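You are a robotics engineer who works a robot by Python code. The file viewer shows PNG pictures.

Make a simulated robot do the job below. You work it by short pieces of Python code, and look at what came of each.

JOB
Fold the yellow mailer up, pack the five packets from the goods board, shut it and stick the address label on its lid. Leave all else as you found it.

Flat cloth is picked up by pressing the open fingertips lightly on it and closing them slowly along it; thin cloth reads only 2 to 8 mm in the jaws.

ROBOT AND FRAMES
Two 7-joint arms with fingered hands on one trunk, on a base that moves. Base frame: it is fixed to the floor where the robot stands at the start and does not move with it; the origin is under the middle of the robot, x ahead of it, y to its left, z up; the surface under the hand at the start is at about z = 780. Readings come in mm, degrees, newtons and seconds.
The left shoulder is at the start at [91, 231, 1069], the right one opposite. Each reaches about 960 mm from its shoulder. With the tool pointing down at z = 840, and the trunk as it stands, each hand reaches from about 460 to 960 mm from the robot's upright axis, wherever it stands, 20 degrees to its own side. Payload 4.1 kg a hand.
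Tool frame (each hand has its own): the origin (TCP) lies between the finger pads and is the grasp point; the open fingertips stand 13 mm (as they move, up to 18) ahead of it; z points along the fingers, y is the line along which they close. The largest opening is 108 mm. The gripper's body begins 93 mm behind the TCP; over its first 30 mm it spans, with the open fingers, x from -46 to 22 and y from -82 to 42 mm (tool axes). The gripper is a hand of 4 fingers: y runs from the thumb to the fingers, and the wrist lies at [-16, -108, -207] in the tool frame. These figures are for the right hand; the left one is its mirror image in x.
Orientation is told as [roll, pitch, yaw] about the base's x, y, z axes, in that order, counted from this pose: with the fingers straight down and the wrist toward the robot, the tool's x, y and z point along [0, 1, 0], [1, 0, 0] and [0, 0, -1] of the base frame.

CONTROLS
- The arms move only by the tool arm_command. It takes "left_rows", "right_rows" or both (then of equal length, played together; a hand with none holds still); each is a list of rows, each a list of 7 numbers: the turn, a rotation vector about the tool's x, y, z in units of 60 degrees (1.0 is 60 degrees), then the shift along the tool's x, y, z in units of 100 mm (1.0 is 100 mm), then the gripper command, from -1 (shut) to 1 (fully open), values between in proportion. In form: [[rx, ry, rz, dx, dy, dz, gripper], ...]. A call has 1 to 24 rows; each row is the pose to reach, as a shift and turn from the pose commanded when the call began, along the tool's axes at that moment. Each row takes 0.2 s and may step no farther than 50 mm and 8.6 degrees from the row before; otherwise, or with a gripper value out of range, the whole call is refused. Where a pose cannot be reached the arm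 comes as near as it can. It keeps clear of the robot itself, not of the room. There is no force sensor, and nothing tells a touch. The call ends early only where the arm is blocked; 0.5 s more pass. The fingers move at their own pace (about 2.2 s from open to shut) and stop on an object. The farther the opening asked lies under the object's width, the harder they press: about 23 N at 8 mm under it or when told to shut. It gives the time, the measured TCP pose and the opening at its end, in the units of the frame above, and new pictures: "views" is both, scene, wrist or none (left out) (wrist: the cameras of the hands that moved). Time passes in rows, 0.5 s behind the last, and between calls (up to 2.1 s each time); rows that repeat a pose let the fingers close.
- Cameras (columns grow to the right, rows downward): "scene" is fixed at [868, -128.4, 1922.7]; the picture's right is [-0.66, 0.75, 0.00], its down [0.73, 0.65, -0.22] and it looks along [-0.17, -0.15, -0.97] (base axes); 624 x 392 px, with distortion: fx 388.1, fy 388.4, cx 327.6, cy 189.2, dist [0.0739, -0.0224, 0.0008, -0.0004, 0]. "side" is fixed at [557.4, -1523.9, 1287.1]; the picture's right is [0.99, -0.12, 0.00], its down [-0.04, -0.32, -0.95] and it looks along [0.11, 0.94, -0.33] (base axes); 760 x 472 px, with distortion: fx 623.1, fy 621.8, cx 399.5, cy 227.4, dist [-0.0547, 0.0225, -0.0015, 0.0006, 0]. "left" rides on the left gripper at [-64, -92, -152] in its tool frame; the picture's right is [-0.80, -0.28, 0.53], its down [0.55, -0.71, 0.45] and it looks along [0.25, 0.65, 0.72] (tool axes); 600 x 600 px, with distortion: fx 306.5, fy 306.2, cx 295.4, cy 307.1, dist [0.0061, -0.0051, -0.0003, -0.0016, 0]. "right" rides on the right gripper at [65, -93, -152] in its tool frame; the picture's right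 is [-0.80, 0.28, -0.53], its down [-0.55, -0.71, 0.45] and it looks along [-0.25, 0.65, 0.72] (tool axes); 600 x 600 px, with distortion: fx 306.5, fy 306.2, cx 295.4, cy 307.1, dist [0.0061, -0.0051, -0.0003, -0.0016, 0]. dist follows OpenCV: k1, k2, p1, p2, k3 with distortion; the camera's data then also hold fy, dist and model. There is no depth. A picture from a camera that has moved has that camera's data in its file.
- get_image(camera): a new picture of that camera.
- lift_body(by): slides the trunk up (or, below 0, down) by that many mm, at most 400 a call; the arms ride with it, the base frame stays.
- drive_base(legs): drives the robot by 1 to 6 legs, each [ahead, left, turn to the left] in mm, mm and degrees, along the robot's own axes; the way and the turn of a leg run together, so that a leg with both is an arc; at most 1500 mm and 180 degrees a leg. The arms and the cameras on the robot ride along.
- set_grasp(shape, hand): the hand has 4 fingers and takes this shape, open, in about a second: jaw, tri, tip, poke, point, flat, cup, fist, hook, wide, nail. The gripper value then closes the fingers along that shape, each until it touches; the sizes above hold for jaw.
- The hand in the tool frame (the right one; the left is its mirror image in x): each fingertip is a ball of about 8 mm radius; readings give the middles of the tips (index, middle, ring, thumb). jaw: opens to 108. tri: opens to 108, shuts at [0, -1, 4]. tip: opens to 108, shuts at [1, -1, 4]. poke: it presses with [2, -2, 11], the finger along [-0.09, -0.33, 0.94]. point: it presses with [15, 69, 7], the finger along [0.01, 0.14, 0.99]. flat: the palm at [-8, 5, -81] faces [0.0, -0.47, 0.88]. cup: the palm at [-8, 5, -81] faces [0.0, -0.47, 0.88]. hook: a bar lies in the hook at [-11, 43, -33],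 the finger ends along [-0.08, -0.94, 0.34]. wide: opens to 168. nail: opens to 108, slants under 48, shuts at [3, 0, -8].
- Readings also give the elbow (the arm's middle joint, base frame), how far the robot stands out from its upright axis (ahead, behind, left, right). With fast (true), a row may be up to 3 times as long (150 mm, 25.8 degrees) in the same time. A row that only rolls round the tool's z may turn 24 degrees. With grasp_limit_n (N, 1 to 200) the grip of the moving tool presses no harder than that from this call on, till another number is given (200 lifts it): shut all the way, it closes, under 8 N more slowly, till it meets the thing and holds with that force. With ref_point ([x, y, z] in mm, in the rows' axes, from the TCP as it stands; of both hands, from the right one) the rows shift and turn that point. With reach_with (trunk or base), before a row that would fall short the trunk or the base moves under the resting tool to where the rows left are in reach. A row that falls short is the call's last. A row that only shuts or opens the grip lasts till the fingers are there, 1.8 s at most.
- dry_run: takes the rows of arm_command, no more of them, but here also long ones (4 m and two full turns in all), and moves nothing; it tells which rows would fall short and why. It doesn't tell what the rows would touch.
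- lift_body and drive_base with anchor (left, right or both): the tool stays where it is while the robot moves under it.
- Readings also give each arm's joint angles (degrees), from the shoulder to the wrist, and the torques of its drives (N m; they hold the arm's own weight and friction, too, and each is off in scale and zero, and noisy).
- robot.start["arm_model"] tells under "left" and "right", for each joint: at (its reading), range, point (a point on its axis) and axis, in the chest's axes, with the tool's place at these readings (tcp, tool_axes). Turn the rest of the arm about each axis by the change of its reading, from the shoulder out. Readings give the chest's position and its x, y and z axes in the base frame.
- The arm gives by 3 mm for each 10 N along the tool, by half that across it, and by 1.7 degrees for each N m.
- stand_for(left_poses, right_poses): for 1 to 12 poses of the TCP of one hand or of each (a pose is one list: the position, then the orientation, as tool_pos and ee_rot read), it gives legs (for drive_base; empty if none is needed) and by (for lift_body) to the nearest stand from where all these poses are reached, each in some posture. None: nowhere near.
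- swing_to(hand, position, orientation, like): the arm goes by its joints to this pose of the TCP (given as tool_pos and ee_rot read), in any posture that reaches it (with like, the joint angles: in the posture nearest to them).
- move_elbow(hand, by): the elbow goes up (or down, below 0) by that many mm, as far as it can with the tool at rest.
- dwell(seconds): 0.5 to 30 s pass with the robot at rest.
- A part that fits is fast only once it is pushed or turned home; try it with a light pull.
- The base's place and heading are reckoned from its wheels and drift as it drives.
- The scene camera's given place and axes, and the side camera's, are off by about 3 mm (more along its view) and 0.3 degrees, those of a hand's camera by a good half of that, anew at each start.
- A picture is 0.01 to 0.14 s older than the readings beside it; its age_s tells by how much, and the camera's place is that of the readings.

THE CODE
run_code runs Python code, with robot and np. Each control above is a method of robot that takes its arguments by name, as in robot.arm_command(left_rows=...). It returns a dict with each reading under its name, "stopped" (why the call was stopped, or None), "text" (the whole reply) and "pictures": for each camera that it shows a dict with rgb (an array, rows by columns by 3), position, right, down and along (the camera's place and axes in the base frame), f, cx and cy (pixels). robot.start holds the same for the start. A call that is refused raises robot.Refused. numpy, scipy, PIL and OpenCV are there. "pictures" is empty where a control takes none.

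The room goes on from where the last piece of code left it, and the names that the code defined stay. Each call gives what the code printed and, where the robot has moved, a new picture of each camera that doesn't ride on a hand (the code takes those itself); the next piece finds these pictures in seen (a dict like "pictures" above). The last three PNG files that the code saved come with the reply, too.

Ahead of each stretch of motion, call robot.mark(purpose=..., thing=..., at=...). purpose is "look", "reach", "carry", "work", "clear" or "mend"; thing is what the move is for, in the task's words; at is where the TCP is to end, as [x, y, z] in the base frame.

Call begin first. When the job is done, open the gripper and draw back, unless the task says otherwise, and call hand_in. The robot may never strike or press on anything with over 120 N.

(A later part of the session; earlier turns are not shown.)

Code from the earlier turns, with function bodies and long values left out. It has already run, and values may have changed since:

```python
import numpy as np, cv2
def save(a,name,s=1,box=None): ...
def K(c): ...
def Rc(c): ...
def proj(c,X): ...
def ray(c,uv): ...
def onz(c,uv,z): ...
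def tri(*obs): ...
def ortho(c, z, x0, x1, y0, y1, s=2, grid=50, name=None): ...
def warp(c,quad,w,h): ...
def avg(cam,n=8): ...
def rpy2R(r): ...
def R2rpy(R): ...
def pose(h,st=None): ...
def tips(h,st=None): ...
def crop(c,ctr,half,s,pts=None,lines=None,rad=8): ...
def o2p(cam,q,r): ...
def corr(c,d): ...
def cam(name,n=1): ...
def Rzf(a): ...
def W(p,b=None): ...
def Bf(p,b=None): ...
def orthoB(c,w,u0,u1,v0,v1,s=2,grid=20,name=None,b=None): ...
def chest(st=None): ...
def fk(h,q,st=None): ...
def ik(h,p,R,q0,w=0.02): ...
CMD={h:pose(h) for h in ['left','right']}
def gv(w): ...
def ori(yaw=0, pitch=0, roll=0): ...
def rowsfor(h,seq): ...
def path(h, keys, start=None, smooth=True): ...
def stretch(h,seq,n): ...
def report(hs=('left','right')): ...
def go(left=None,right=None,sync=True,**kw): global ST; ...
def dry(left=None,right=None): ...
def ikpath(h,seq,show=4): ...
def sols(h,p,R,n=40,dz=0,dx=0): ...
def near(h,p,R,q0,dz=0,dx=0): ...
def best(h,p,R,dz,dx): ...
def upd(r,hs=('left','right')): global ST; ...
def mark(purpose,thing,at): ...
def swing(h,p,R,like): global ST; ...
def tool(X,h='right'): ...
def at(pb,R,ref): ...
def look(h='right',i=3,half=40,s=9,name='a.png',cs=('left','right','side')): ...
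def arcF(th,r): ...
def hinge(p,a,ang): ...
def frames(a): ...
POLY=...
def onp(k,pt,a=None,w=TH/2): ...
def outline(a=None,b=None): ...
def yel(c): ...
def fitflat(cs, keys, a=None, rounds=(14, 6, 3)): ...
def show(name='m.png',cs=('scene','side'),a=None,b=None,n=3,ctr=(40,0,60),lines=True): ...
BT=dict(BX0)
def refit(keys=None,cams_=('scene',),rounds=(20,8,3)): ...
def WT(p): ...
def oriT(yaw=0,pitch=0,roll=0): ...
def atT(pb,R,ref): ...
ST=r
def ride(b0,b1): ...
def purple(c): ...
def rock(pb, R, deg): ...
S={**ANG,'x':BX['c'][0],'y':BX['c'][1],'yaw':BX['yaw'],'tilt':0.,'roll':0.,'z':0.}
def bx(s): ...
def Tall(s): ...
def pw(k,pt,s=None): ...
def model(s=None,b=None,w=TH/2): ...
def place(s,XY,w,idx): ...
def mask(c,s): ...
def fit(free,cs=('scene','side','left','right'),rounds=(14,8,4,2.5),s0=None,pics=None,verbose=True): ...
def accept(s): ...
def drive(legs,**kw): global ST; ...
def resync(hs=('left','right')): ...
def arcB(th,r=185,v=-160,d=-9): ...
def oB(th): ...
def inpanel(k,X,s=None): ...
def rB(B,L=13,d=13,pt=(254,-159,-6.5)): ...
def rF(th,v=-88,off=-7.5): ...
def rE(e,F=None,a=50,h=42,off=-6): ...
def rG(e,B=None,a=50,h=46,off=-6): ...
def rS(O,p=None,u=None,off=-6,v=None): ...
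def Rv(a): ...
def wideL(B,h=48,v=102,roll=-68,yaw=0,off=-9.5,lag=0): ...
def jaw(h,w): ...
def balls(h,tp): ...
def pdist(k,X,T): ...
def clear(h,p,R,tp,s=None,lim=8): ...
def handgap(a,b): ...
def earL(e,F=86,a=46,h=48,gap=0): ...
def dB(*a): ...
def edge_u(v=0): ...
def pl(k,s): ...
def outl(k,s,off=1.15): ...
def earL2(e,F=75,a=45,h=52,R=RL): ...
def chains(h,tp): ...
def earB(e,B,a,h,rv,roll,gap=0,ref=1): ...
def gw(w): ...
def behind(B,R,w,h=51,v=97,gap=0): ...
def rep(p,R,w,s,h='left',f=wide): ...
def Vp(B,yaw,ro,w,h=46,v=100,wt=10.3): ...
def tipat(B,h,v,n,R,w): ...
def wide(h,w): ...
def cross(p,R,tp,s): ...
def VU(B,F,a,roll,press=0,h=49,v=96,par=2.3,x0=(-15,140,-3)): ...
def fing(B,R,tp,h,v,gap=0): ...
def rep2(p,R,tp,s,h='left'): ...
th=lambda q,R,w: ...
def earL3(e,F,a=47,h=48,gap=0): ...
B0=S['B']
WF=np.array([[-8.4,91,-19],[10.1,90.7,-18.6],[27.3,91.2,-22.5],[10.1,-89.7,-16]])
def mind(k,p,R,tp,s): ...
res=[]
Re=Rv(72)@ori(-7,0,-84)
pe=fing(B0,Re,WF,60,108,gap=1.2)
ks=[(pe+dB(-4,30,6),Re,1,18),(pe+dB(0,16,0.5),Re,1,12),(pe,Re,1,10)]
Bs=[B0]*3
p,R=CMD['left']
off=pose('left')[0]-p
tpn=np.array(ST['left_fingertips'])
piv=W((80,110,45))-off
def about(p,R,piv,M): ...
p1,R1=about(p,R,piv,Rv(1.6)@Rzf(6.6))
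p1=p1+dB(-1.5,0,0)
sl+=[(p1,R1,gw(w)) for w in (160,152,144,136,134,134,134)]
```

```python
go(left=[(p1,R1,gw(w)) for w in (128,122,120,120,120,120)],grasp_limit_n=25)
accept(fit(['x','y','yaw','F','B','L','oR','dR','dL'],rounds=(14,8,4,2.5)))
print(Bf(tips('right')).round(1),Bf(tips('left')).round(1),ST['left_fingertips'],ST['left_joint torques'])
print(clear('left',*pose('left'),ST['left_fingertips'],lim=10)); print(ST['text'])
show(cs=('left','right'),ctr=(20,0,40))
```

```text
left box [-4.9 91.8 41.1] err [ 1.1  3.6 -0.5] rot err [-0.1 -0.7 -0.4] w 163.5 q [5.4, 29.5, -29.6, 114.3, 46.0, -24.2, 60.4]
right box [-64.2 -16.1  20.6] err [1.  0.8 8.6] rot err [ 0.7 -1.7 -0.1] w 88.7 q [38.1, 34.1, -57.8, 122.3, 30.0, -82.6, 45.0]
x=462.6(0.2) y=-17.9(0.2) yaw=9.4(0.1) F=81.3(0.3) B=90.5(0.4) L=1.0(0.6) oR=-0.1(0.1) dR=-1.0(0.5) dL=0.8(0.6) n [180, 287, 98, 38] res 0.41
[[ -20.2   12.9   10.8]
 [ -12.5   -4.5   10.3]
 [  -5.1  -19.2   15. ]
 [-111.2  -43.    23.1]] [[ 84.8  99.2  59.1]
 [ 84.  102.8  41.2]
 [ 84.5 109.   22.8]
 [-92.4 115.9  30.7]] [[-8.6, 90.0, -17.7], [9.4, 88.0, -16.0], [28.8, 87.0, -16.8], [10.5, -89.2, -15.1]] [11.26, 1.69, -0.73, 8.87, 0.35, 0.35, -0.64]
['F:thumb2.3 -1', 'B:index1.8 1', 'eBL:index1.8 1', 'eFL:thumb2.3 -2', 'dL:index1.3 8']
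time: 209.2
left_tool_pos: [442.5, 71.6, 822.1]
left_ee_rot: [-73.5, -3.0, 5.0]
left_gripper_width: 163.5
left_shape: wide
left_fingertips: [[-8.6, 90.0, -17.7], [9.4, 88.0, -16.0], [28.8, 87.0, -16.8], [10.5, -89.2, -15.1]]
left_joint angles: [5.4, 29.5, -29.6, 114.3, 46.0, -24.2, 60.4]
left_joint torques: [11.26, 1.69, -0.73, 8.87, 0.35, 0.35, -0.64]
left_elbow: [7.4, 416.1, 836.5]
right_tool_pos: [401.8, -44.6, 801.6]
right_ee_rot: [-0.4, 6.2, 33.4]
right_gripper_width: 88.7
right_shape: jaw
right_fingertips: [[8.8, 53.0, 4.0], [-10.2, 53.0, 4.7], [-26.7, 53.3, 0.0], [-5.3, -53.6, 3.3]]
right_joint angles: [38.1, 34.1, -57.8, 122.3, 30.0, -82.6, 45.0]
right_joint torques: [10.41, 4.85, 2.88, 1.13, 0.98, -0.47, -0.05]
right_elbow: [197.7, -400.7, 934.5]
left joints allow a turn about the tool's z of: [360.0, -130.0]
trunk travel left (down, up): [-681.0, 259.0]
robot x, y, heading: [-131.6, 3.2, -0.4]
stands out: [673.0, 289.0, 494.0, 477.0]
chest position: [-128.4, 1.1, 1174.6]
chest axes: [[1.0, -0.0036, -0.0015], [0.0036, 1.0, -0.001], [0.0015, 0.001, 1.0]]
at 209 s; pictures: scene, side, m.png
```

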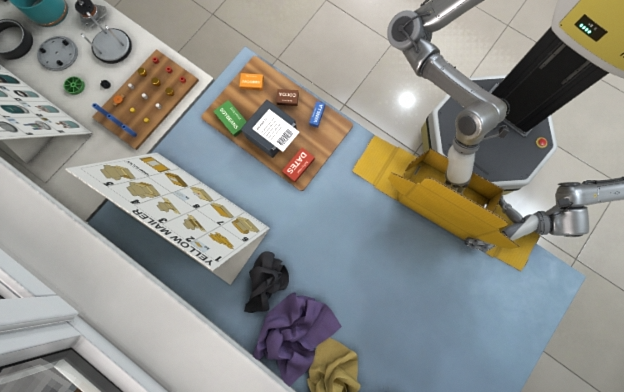

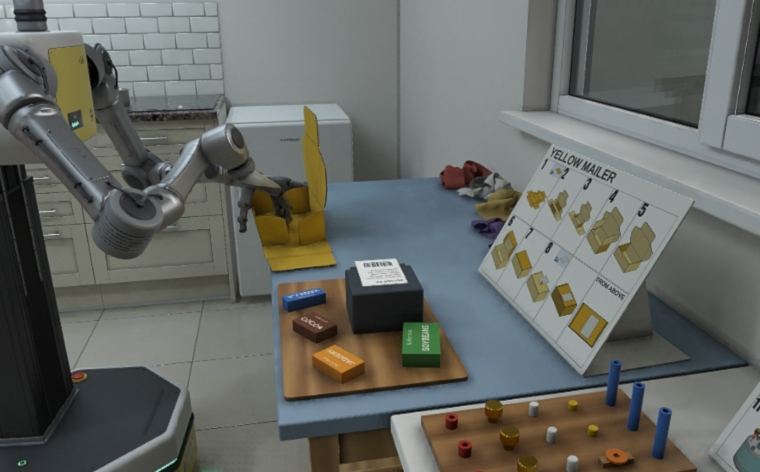

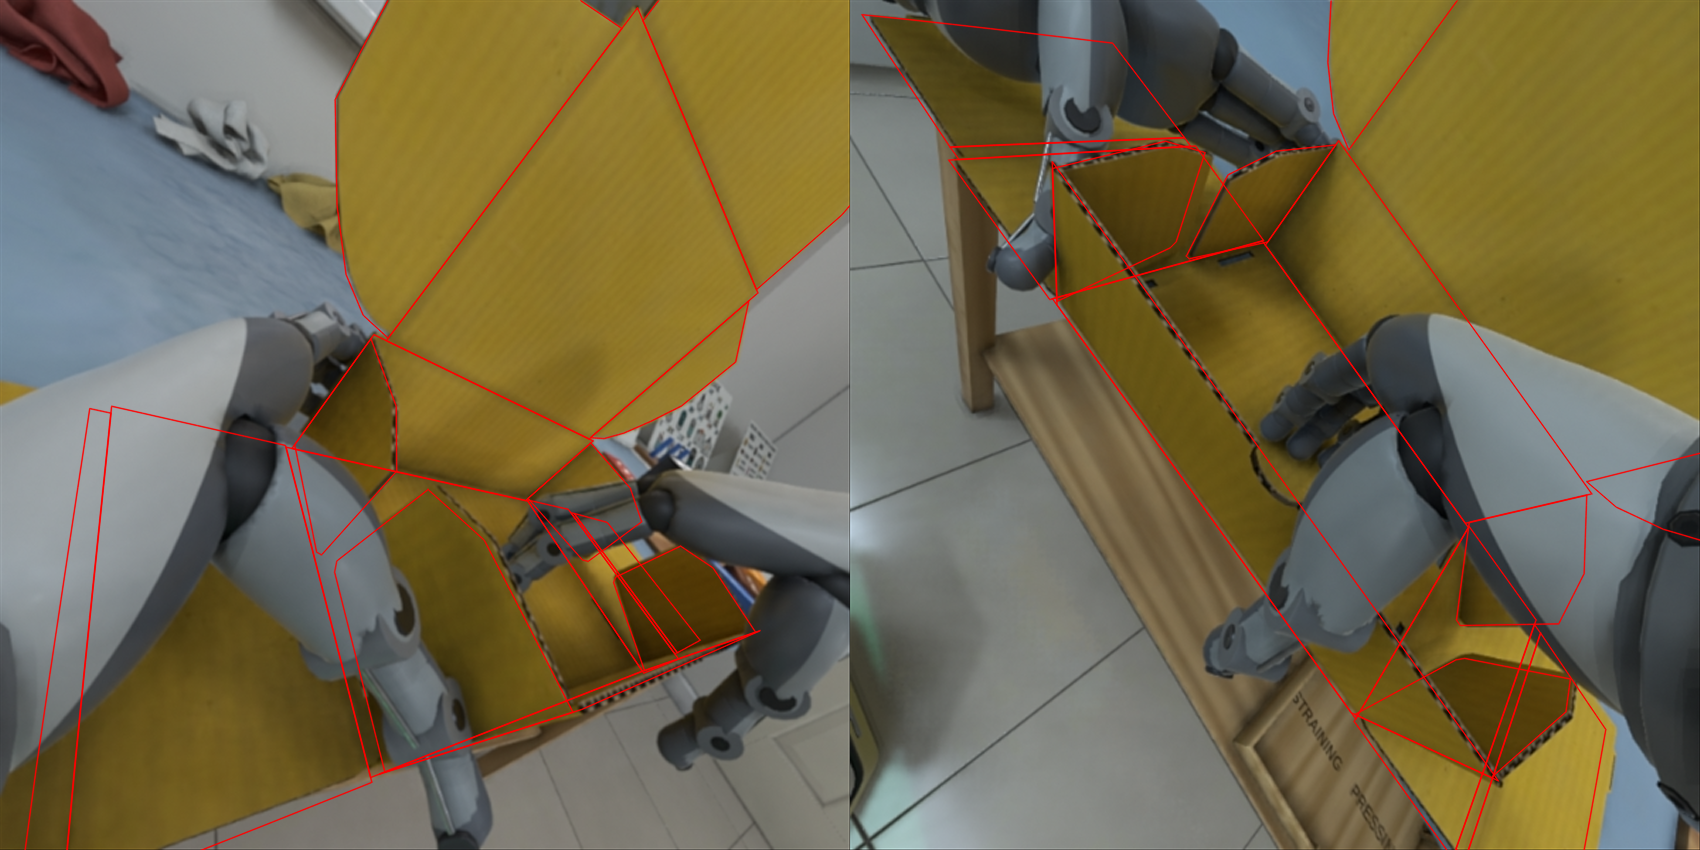

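```python
p2,R2=about(p1,R1,W((80,108,45)),Rzf(-2.2)); p2=p2+dB(1,1.5,0)
sl=path('left',[(p2,R2,None,1.2)]); sl+=[sl[-1]]*3
go(left=sl)
accept(fit(['x','y','yaw','F','B','L','oR','dR','dL'],rounds=(14,8,4,2.5)))
print(Bf(tips('right')).round(1),Bf(tips('left')).round(1),ST['left_fingertips'],ST['left_joint torques'])
print(clear('left',*pose('left'),ST['left_fingertips'],lim=10))
show(cs=('left','right'),ctr=(20,0,40))
```

```text
left box [-5.2 94.7 42.9] err [0.8 1.8 1.3] rot err [ 0.  -0.5  0.4] w 159.3 q [6.6, 32.0, -30.7, 114.1, 49.4, -23.0, 59.3]
right box [-64.5 -16.2  20.8] err [1.  0.9 8.8] rot err [ 0.9 -1.7  0. ] w 89.4 q [38.2, 34.1, -57.8, 122.3, 30.0, -82.5, 44.9]
x=462.9(0.1) y=-17.8(0.3) yaw=9.4(0.0) F=83.7(0.2) B=90.9(0.4) L=0.6(0.6) oR=0.1(0.1) dR=-1.7(0.6) dL=0.6(0.6) n [181, 296, 98, 54] res 0.42
[[ -20.6   13.1   11.2]
 [ -12.4   -5.    10. ]
 [  -5.4  -19.    15.2]
 [-111.5  -43.    23.2]] [[ 83.9  99.3  60.8]
 [ 82.6 102.6  41.8]
 [ 83.  109.9  25.4]
 [-88.4 118.4  32.4]] [[-9.1, 89.2, -17.1], [9.9, 86.6, -14.7], [27.7, 85.5, -17.0], [10.4, -85.4, -12.8]] [10.34, 3.12, 1.88, 7.81, -0.15, 0.12, -0.71]
['F:thumb2.7 0', 'B:middle3.0 0', 'L:index2.2 10', 'eBL:index1.8 1', 'eFL:thumb2.5 -0', 'dL:index1.3 7']
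at 211 s; pictures: scene, side, m.png
```

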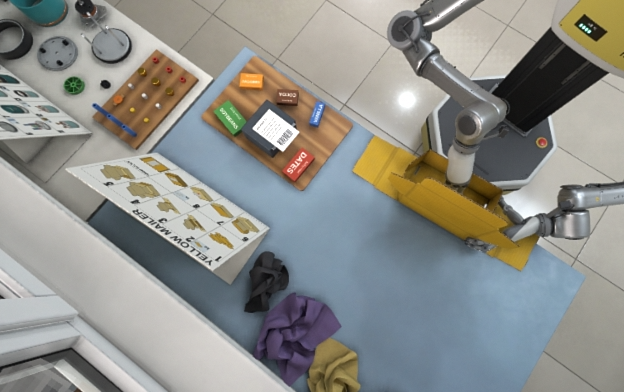

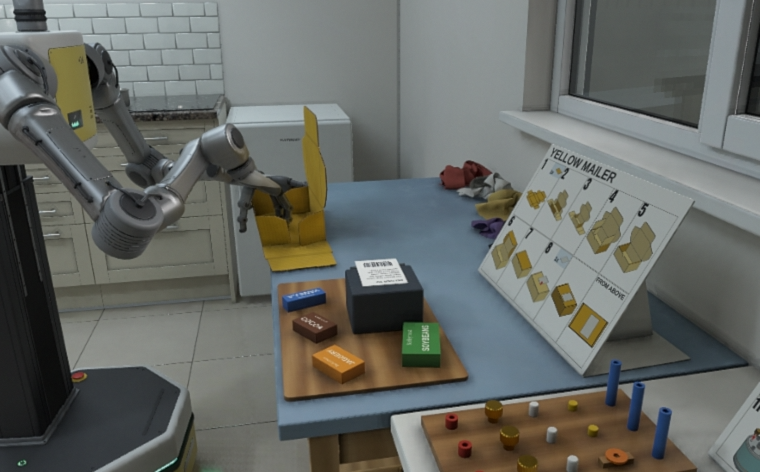

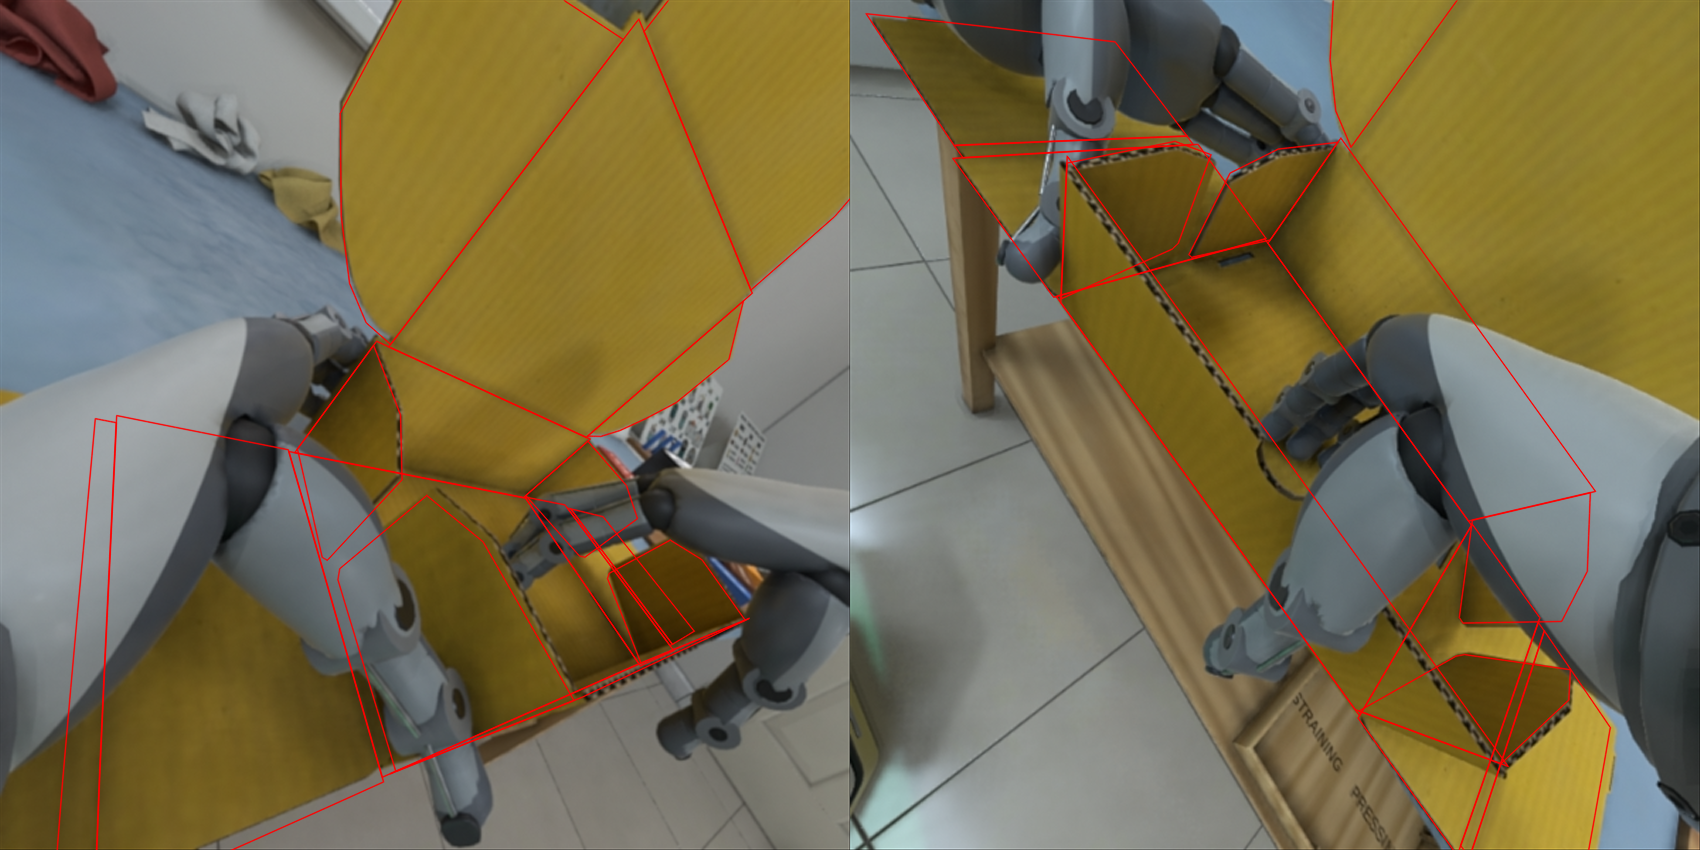

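```python
pR,RR=CMD['right']; pv=tips('right')[:2].mean(0)-(pose('right')[0]-pR)
tpr=np.array(ST['right_fingertips']); offR=pose('right')[0]-pR
for a in (0,10,18,24): 
    q,Q=about(pR,RR,pv,Rzf(a)); print(a,[(F,[x for x in clear('right',q+offR,Q,tpr,{'F':F},15) if x[0] in 'Fe']) for F in (76,90)])
sr=path('right',[(*about(pR,RR,pv,Rzf(a)),None,4) for a in (6,12,18,23)]); sr+=[sr[-1]]*2
mark('work','yellow mailer: press the front wall upright',sr[-1][0])
go(right=sr)
S['F']=88
accept(fit(['x','y','yaw','F','B','L','oR','dR','dL'],rounds=(14,8,4,2.5)))
print(Bf(tips('right')).round(1),Bf(tips('left')).round(1),ST['left_fingertips'],ST['left_joint torques'])
print(clear('left',*pose('left'),ST['left_fingertips'],lim=10))
show(cs=('scene','side','left','right'),ctr=(20,0,40))
```

```text
0 [(76, ['F:thumb1.0 -9']), (90, ['F:thumb0.8 7'])]
10 [(76, ['F:thumb1.3 -10']), (90, ['F:thumb0.8 1'])]
18 [(76, ['F:thumb1.7 -10']), (90, ['F:thumb0.8 -5'])]
24 [(76, ['F:thumb2.3 -9']), (90, ['F:thumb1.0 -11'])]
left box [-5.4 94.4 42.9] err [0.9 1.6 1.3] rot err [ 0.  -0.5  0.5] w 158.5 q [6.5, 31.9, -30.6, 114.1, 49.1, -23.1, 59.4]
right box [-55.5 -34.   20. ] err [-1.6  0.4  8. ] rot err [ 1.1 -1.3 -0.1] w 88.6 q [42.2, 40.2, -57.4, 119.3, 47.0, -70.5, 20.3]
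x=463.5(0.2) y=-17.5(0.3) yaw=9.2(0.1) F=89.9(0.4) B=90.3(0.5) L=1.7(0.7) oR=-0.1(0.1) dR=-1.7(0.6) dL=1.7(0.6) n [174, 239, 83, 66] res 0.46
[[-26.9   9.8  10. ]
 [-14.4  -3.4   9.9]
 [ -0.4 -13.8  14.3]
 [-88.7 -77.3  22.7]] [[ 82.9  99.4  60.8]
 [ 81.6 102.7  41.8]
 [ 82.  109.9  25.4]
 [-87.9 116.1  32.5]] [[-9.1, 89.2, -17.1], [9.9, 86.6, -14.7], [27.7, 85.5, -17.0], [10.1, -83.6, -11.6]] [10.45, 3.66, 1.99, 8.03, -0.05, 0.15, -0.73]
['F:thumb2.3 1', 'B:middle3.0 -1', 'L:index2.3 9', 'eBL:index1.8 -0', 'eFL:thumb2.3 0', 'dL:index1.3 7']
at 214 s; pictures: scene, side, m.png
```

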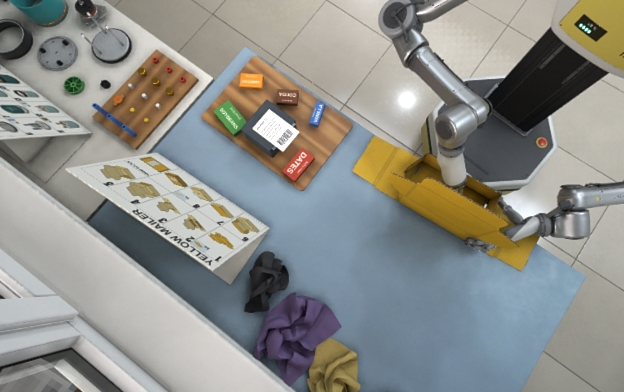

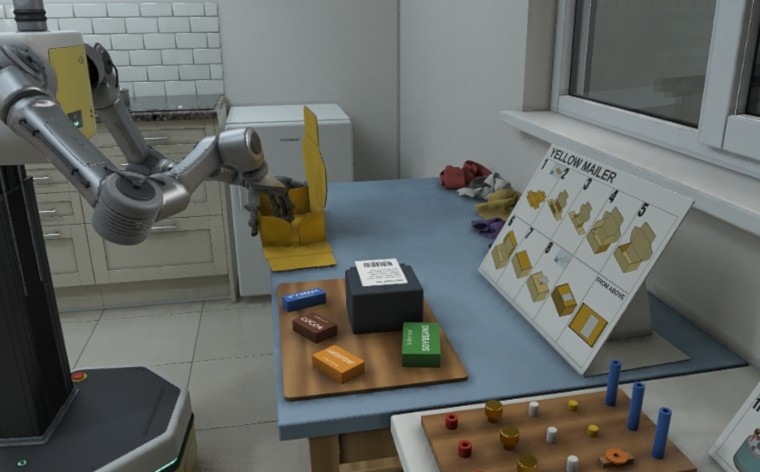

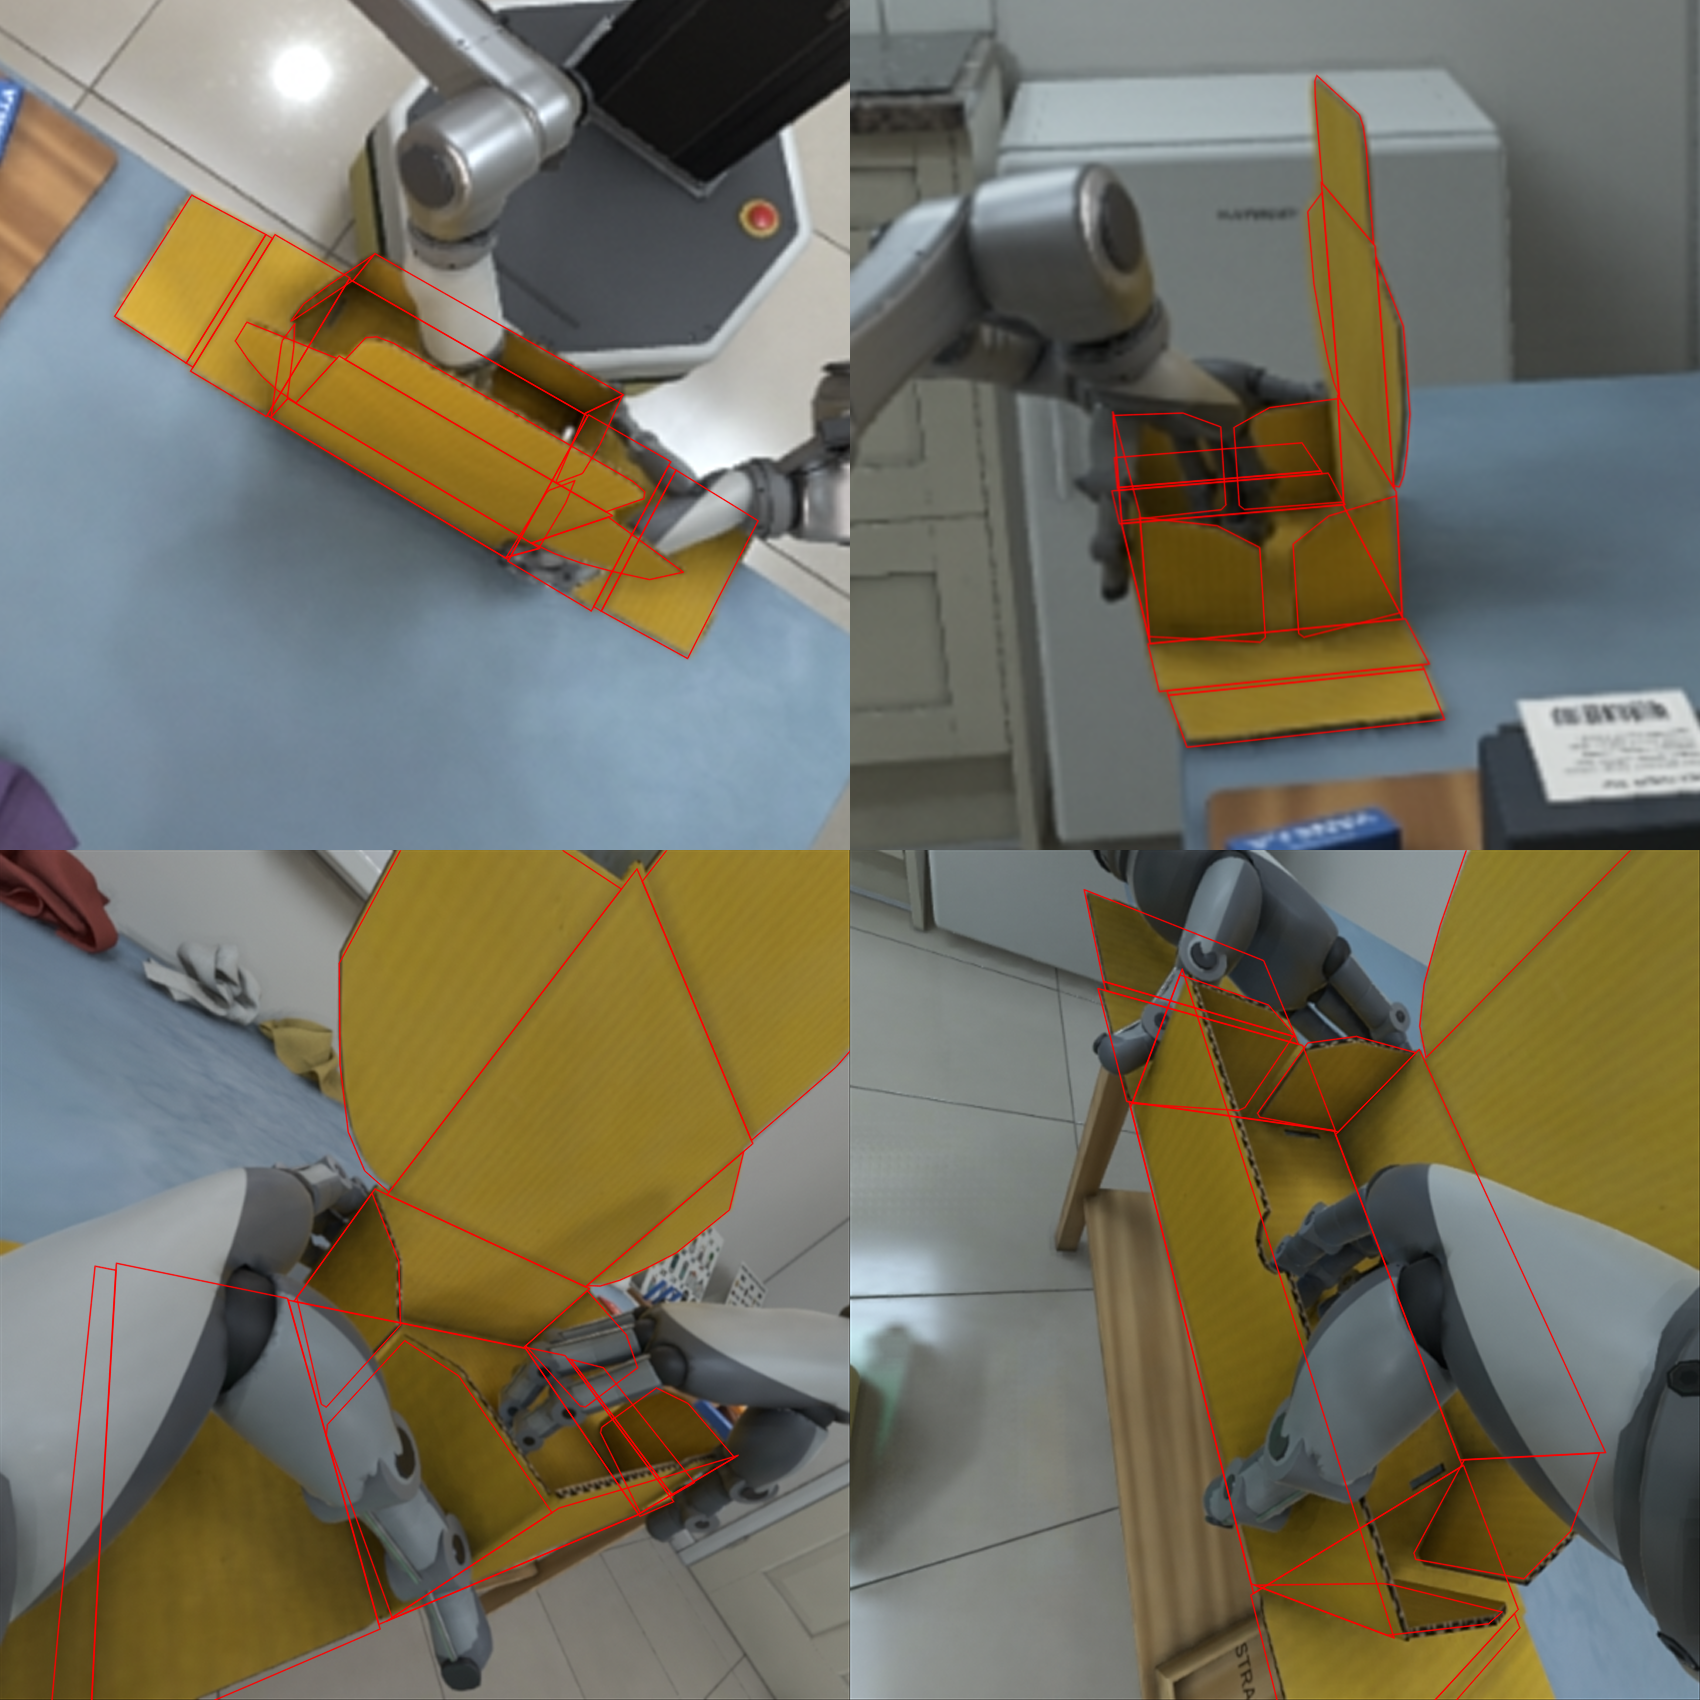

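```python
S.update(F=90,B=90.5,oR=0,eFR=66,eBR=67)
J62=jaw('right',62); RE=ori(82,12)
def fR(q,R,tp=None): return W(q)-R@(J62 if tp is None else tp)[1]
pR,RR=CMD['right']
ks=[(pR+dB(-2,0,14),None,None,7),(pR+dB(-4,-4,55),None,None,20),(fR((-8,-40,112),ori(58,-4)),ori(58,-4),gv(76),28),(fR((0,-150,112),ori(76,6)),ori(76,6),gv(62),32),(fR((0,-170,75),RE),RE,None,25),(fR((0,-166,44),RE),RE,None,18)]
sr=path('right',ks)
for a in sr: rep2(a[0],a[1],jaw('right',54*(a[2]+1)),{},'right')
for e in (66,78,88,100): 
    for v in np.arange(-160,-100,1.):
        c=clear('right',fR((0,v,44),RE),RE,J62,{'eFR':e,'eBR':e},0)
        if c: print(e,v,c); break
ikpath('right',sr,3); dry(right=sr)
```

```text
[-55. -35.  19.] [[-27.0, 9.0, 8.0], [-13.0, -4.0, 8.0], [1.0, -16.0, 11.0], [-87.0, -77.0, 24.0]] ['floor:middle3.0 -3', 'F:thumb1.0 -8', 'table:middle3.0 -0'] gap 103
[-56. -35.  26.] [[-28.0, 9.0, 14.0], [-14.0, -4.0, 14.0], [0.0, -16.0, 18.0], [-88.0, -77.0, 31.0]] ['floor:middle3.0 4', 'F:thumb1.0 -5', 'table:middle3.0 6'] gap 103
[-57. -37.  44.] [[-29.0, 7.0, 33.0], [-14.0, -5.0, 33.0], [-1.0, -18.0, 37.0], [-89.0, -79.0, 50.0]] ['F:thumb1.7 0'] gap 105
[-58. -38.  63.] [[-30.0, 6.0, 52.0], [-15.0, -7.0, 52.0], [-2.0, -20.0, 56.0], [-89.0, -81.0, 69.0]] ['F:thumb2.3 5'] gap 110
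[-51. -49.  85.] [[-27.0, -5.0, 76.0], [-12.0, -17.0, 76.0], [3.0, -28.0, 79.0], [-78.0, -91.0, 89.0]] ['F:thumb3.0 3'] gap 126
[-42. -61. 108.] [[-23.0, -18.0, 100.0], [-7.0, -28.0, 100.0], [9.0, -39.0, 104.0], [-64.0, -103.0, 110.0]] [] gap 141
[-35. -83. 118.] [[-21.0, -40.0, 112.0], [-4.0, -50.0, 112.0], [12.0, -59.0, 115.0], [-53.0, -125.0, 118.0]] [] gap 161
[ -30. -114.  116.] [[-20.0, -72.0, 112.0], [-3.0, -79.0, 112.0], [14.0, -87.0, 116.0], [-44.0, -155.0, 114.0]] [] gap 186
[ -26. -145.  114.] [[-20.0, -103.0, 112.0], [-2.0, -110.0, 112.0], [16.0, -116.0, 116.0], [-36.0, -185.0, 110.0]] [] gap 212
[ -21. -176.  112.] [[-19.0, -136.0, 112.0], [-0.0, -140.0, 112.0], [17.0, -146.0, 116.0], [-28.0, -215.0, 107.0]] [] gap 240
[ -18. -193.   97.] [[-19.0, -154.0, 99.0], [0.0, -157.0, 99.0], [18.0, -162.0, 102.0], [-22.0, -232.0, 89.0]] [] gap 253
[ -16. -205.   76.] [[-19.0, -165.0, 79.0], [0.0, -168.0, 79.0], [18.0, -171.0, 83.0], [-18.0, -243.0, 66.0]] [] gap 260
[ -16. -205.   57.] [[-19.0, -166.0, 61.0], [0.0, -168.0, 61.0], [18.0, -172.0, 65.0], [-17.0, -243.0, 47.0]] [] gap 259
[ -16. -203.   40.] [[-19.0, -164.0, 44.0], [0.0, -166.0, 44.0], [18.0, -170.0, 48.0], [-17.0, -241.0, 30.0]] [] gap 256
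66 -156.0 ['eFR:index2.0 -0']
78 -143.0 ['eFR:index2.0 -0']
88 -133.0 ['eFR:index2.0 -0']
100 -121.0 ['eFR:index2.0 -1']
0 [ 43.  40. -58. 118.  49. -71.  20.] err 0.0 elbow [ 213. -428.  976.]
3 [ 46.  42. -55. 122.  53. -75.  22.] err 0.0 elbow [ 224. -436.  999.]
6 [ 49.  50. -47. 119.  73. -69.  -0.] err 0.0 elbow [ 221. -472. 1043.]
9 [ 44.  55. -37. 106.  97. -69. -37.] err 0.0 elbow [ 187. -508. 1049.]
12 [ 40.  52. -33.  93. 105. -73. -60.] err 0.0 elbow [ 180. -497. 1018.]
13 [ 39.  50. -34.  92. 105. -72. -61.] err 0.0 elbow [ 179. -493. 1010.]
every row is in reach
right fingertips at the last pose, as now bent (base frame): [[470.0, -169.0, 828.0], [488.0, -170.0, 828.0], [505.0, -169.0, 832.0], [487.0, -273.0, 807.0]]
at 214 s; pictures: scene, side
```

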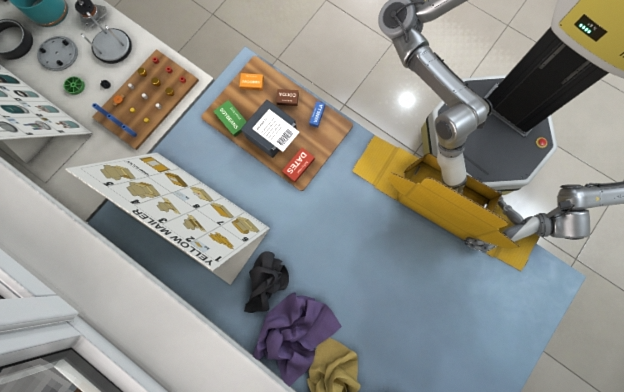

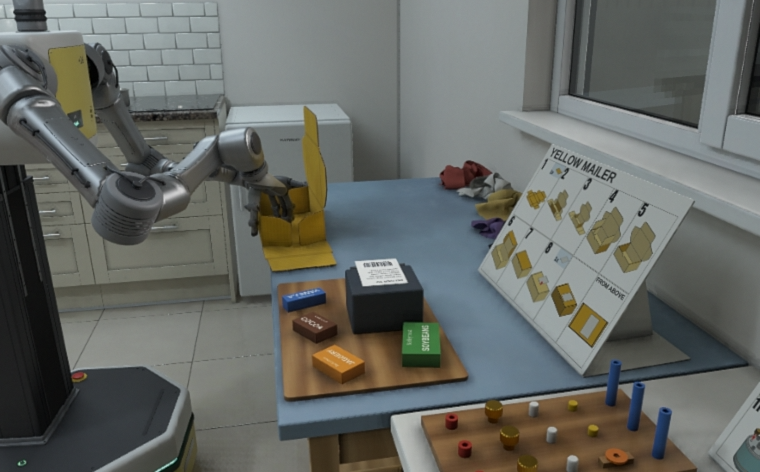

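```python
ks=[(pR+dB(-2,0,14),None,None,7),(pR+dB(-5,-4,72),None,None,22),(fR((-8,-40,114),ori(58,-4)),ori(58,-4),gv(80),28),(fR((0,-150,112),ori(76,6)),ori(76,6),gv(62),32),(fR((0,-170,75),RE),RE,None,25),(fR((0,-166,45),RE),RE,None,18)]
sr=path('right',ks)
mark('reach','yellow mailer: right ears',sr[-1][0])
go(right=sr)
accept(fit(['x','y','yaw','F','B','L','oR','dR','dL'],rounds=(14,8,4,2.5)))
print(Bf(tips('right')).round(1),ST['right_fingertips'],Bf(tips('left')).round(1),ST['left_fingertips'],ST['left_joint torques'])
print(clear('left',*pose('left'),ST['left_fingertips'],lim=10))
show(cs=('scene','side','left','right'),ctr=(20,0,40))
```

```text
left box [-6.2 92.4 40.4] err [ 1.1 -0.1 -1.2] rot err [ 0.  -0.4 -0.1] w 119.3 q [6.9, 32.4, -31.1, 114.1, 49.9, -22.9, 59.3]
right box [ -15.9 -203.    38.7] err [-0.3  0.2 -2. ] rot err [-0.   0.3  0.1] w 62.2 q [39.7, 52.1, -36.1, 93.4, 106.1, -70.4, -60.5]
x=467.2(0.9) y=-16.4(1.2) yaw=8.2(0.3) F=75.1(0.8) B=78.5(1.4) L=26.0(1.9) oR=2.4(0.4) dR=-11.8(7.1) dL=6.3(1.6) n [8, 28, 14, 3] res 0.57
[[ -19.2 -164.7   43.1]
 [  -1.3 -165.8   42.6]
 [  15.4 -169.1   46.9]
 [ -17.1 -242.6   27. ]] [[7.9, 38.5, 3.7], [-10.0, 39.4, 4.3], [-27.0, 39.1, -0.2], [-3.6, -40.2, 3.4]] [[ 54.9  83.5  51.7]
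 [ 56.1  87.7  33.6]
 [ 59.9  96.9  18.6]
 [-77.8 101.   30.8]] [[-8.4, 67.4, -0.2], [10.2, 67.4, 0.9], [27.4, 69.6, -3.9], [7.1, -67.1, -1.4]] [12.22, 5.51, 4.51, 6.7, -0.33, 0.76, -0.68]
['floor:ring3.0 8', 'F:thumb3.0 -5', 'B:ring2.0 5', 'eBL:index1.3 -8', 'eFL:thumb2.0 -10']
at 218 s; pictures: scene, side, m.png
```

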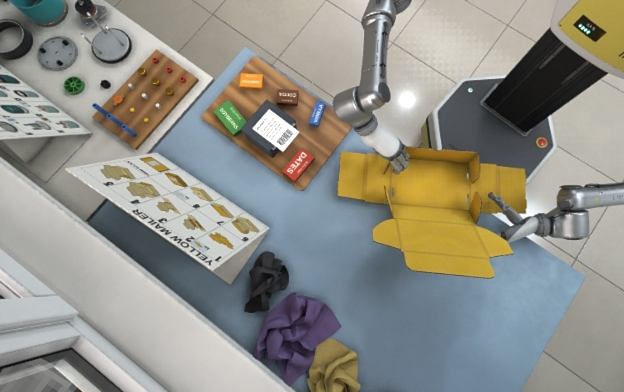

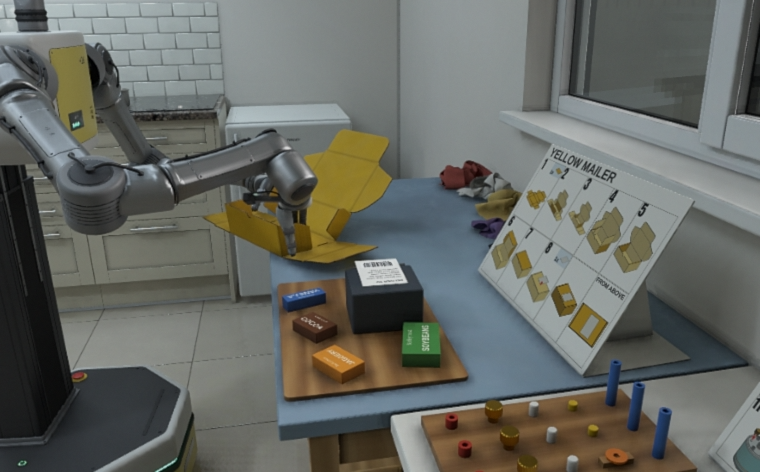

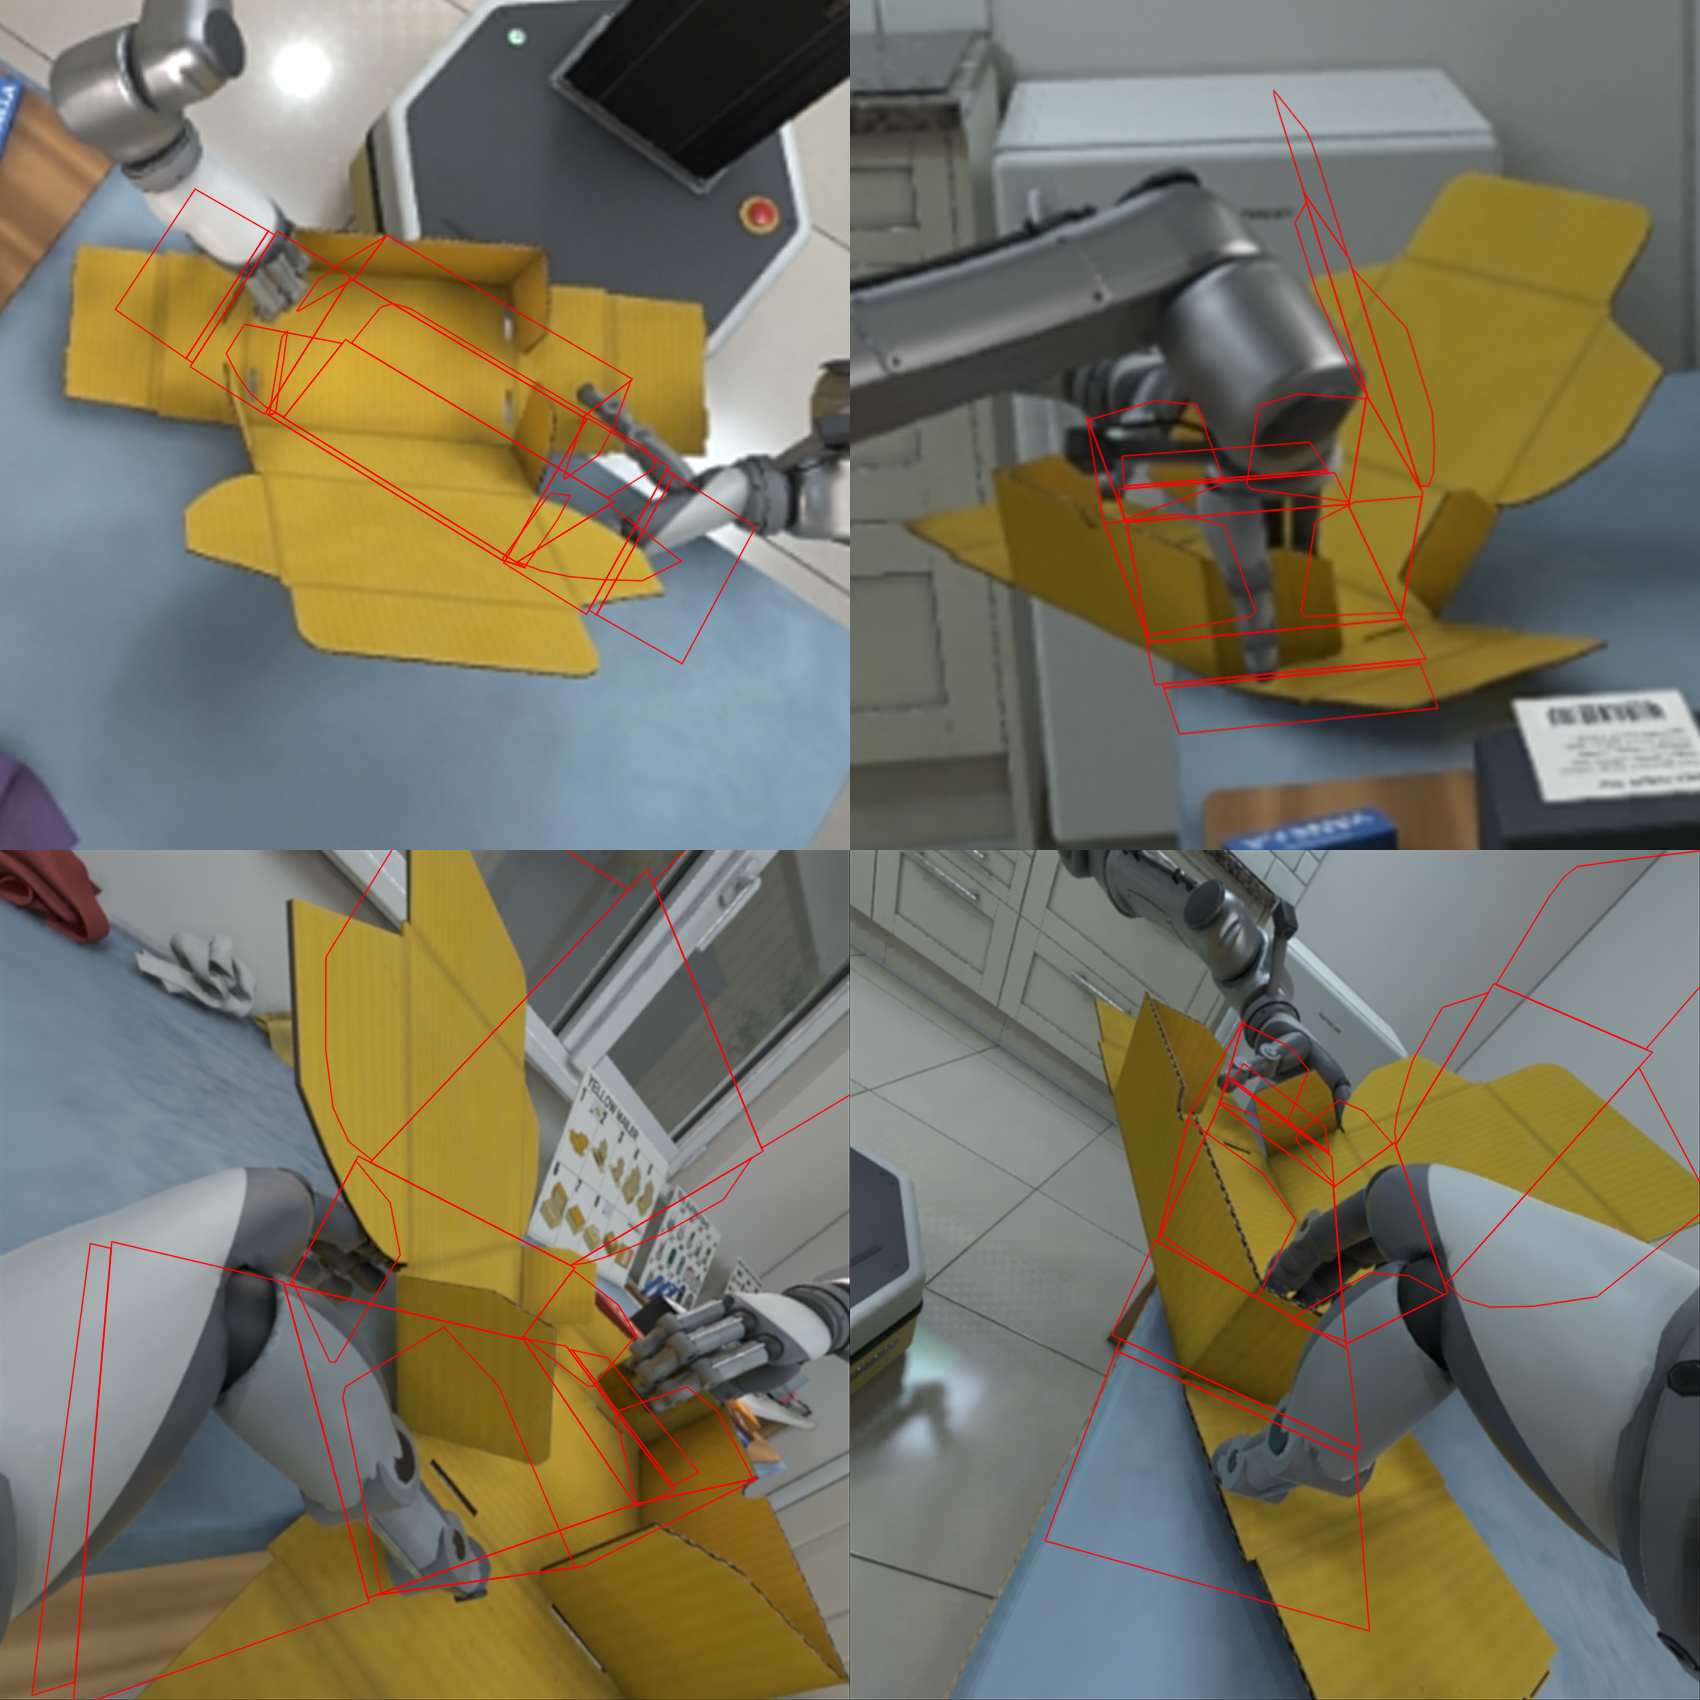

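```python
cS=cam('scene',3)
def sp(x,y): return np.array([x,y])
c0=proj(cS,W((20,0,40))); 
# corners read from the overlay picture (scale 3.4)
x0,y0=int(c0[0]-125),int(c0[1]-125)
A_=onz(cS,np.array([x0+702/3.4,y0+306/3.4]),782); B_=onz(cS,np.array([x0+700/3.4,y0+453/3.4]),782); print(A_,B_)
d=(B_-A_)[:2]; yw=np.degrees(np.arctan2(d[1],d[0])); ctr=(A_+B_)[:2]/2-279*np.array([-np.sin(np.radians(yw)),np.cos(np.radians(yw))]); print(yw,ctr)
S.update(x=ctr[0],y=ctr[1],yaw=yw,F=77,B=42,L=0,dR=0,dL=0,oR=10,oL=0,eFL=85,eBL=87,eFR=66,eBR=67)
accept(fit(['x','y','yaw','F','B','L','oR','oL','dR','dL'],rounds=(25,14,8,4,2.5)))
print(Bf(tips('right')).round(1),Bf(tips('left')).round(1))
print(clear('left',*pose('left'),ST['left_fingertips'],lim=12),clear('right',*pose('right'),ST['right_fingertips'],lim=12))
def com(s=None):
    T=Tall({**S,**(s or {})}); M=0; C=0
    for k in POLY:
        Pg=np.array(POLY[k],float); x,y=Pg.T; x2,y2=np.roll(Pg,-1,0).T; cr=x*y2-x2*y; a=cr.sum()/2; c=np.array([((x+x2)*cr).sum(),((y+y2)*cr).sum()])/(6*a)
        M+=abs(a); C=C+abs(a)*(T[k]@np.r_[c,0,1])[:3]
    return C/M
print('com',com(),'from edge',Bf(com(),BT)[0]+186,[edge_u(v) for v in (-279,-118,0,118,279)])
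show(cs=('scene','side','left','right'),ctr=(20,0,40))
```

```text
[227.7  105.16 782.  ] [337.71 179.74 782.  ]
34.13480265706318 [439.26 -88.48]
x=448.9(0.2) y=-81.2(0.2) yaw=36.5(0.1) F=84.7(0.3) B=46.3(0.3) L=1.6(0.5) oR=10.0(0.1) oL=-0.3(0.2) dR=0.1(0.4) dL=-0.5(0.5) n [241, 282, 130, 221] res 0.47
[[ -41.8  -94.7   43.1]
 [ -26.6 -104.2   42.6]
 [ -13.4 -115.    46.9]
 [ -76.9 -164.3   27. ]] [[141.2  88.7  51.7]
 [144.2  91.7  33.6]
 [151.9  98.1  18.6]
 [ 32.7 166.9  30.8]]
['B:index3.0 5', 'L:index3.0 5', 'dL:index0.5 -0', 'table:ring3.0 11'] ['oR:thumb3.0 8']
com [499.54 -44.16 832.69] from edge 82.27661595398558 [np.float64(-204.61961992819207), np.float64(-105.88246704746177), np.float64(-33.51610655102593), np.float64(38.850253945409925), np.float64(137.5874068261402)]
at 218 s; pictures: m.png
```

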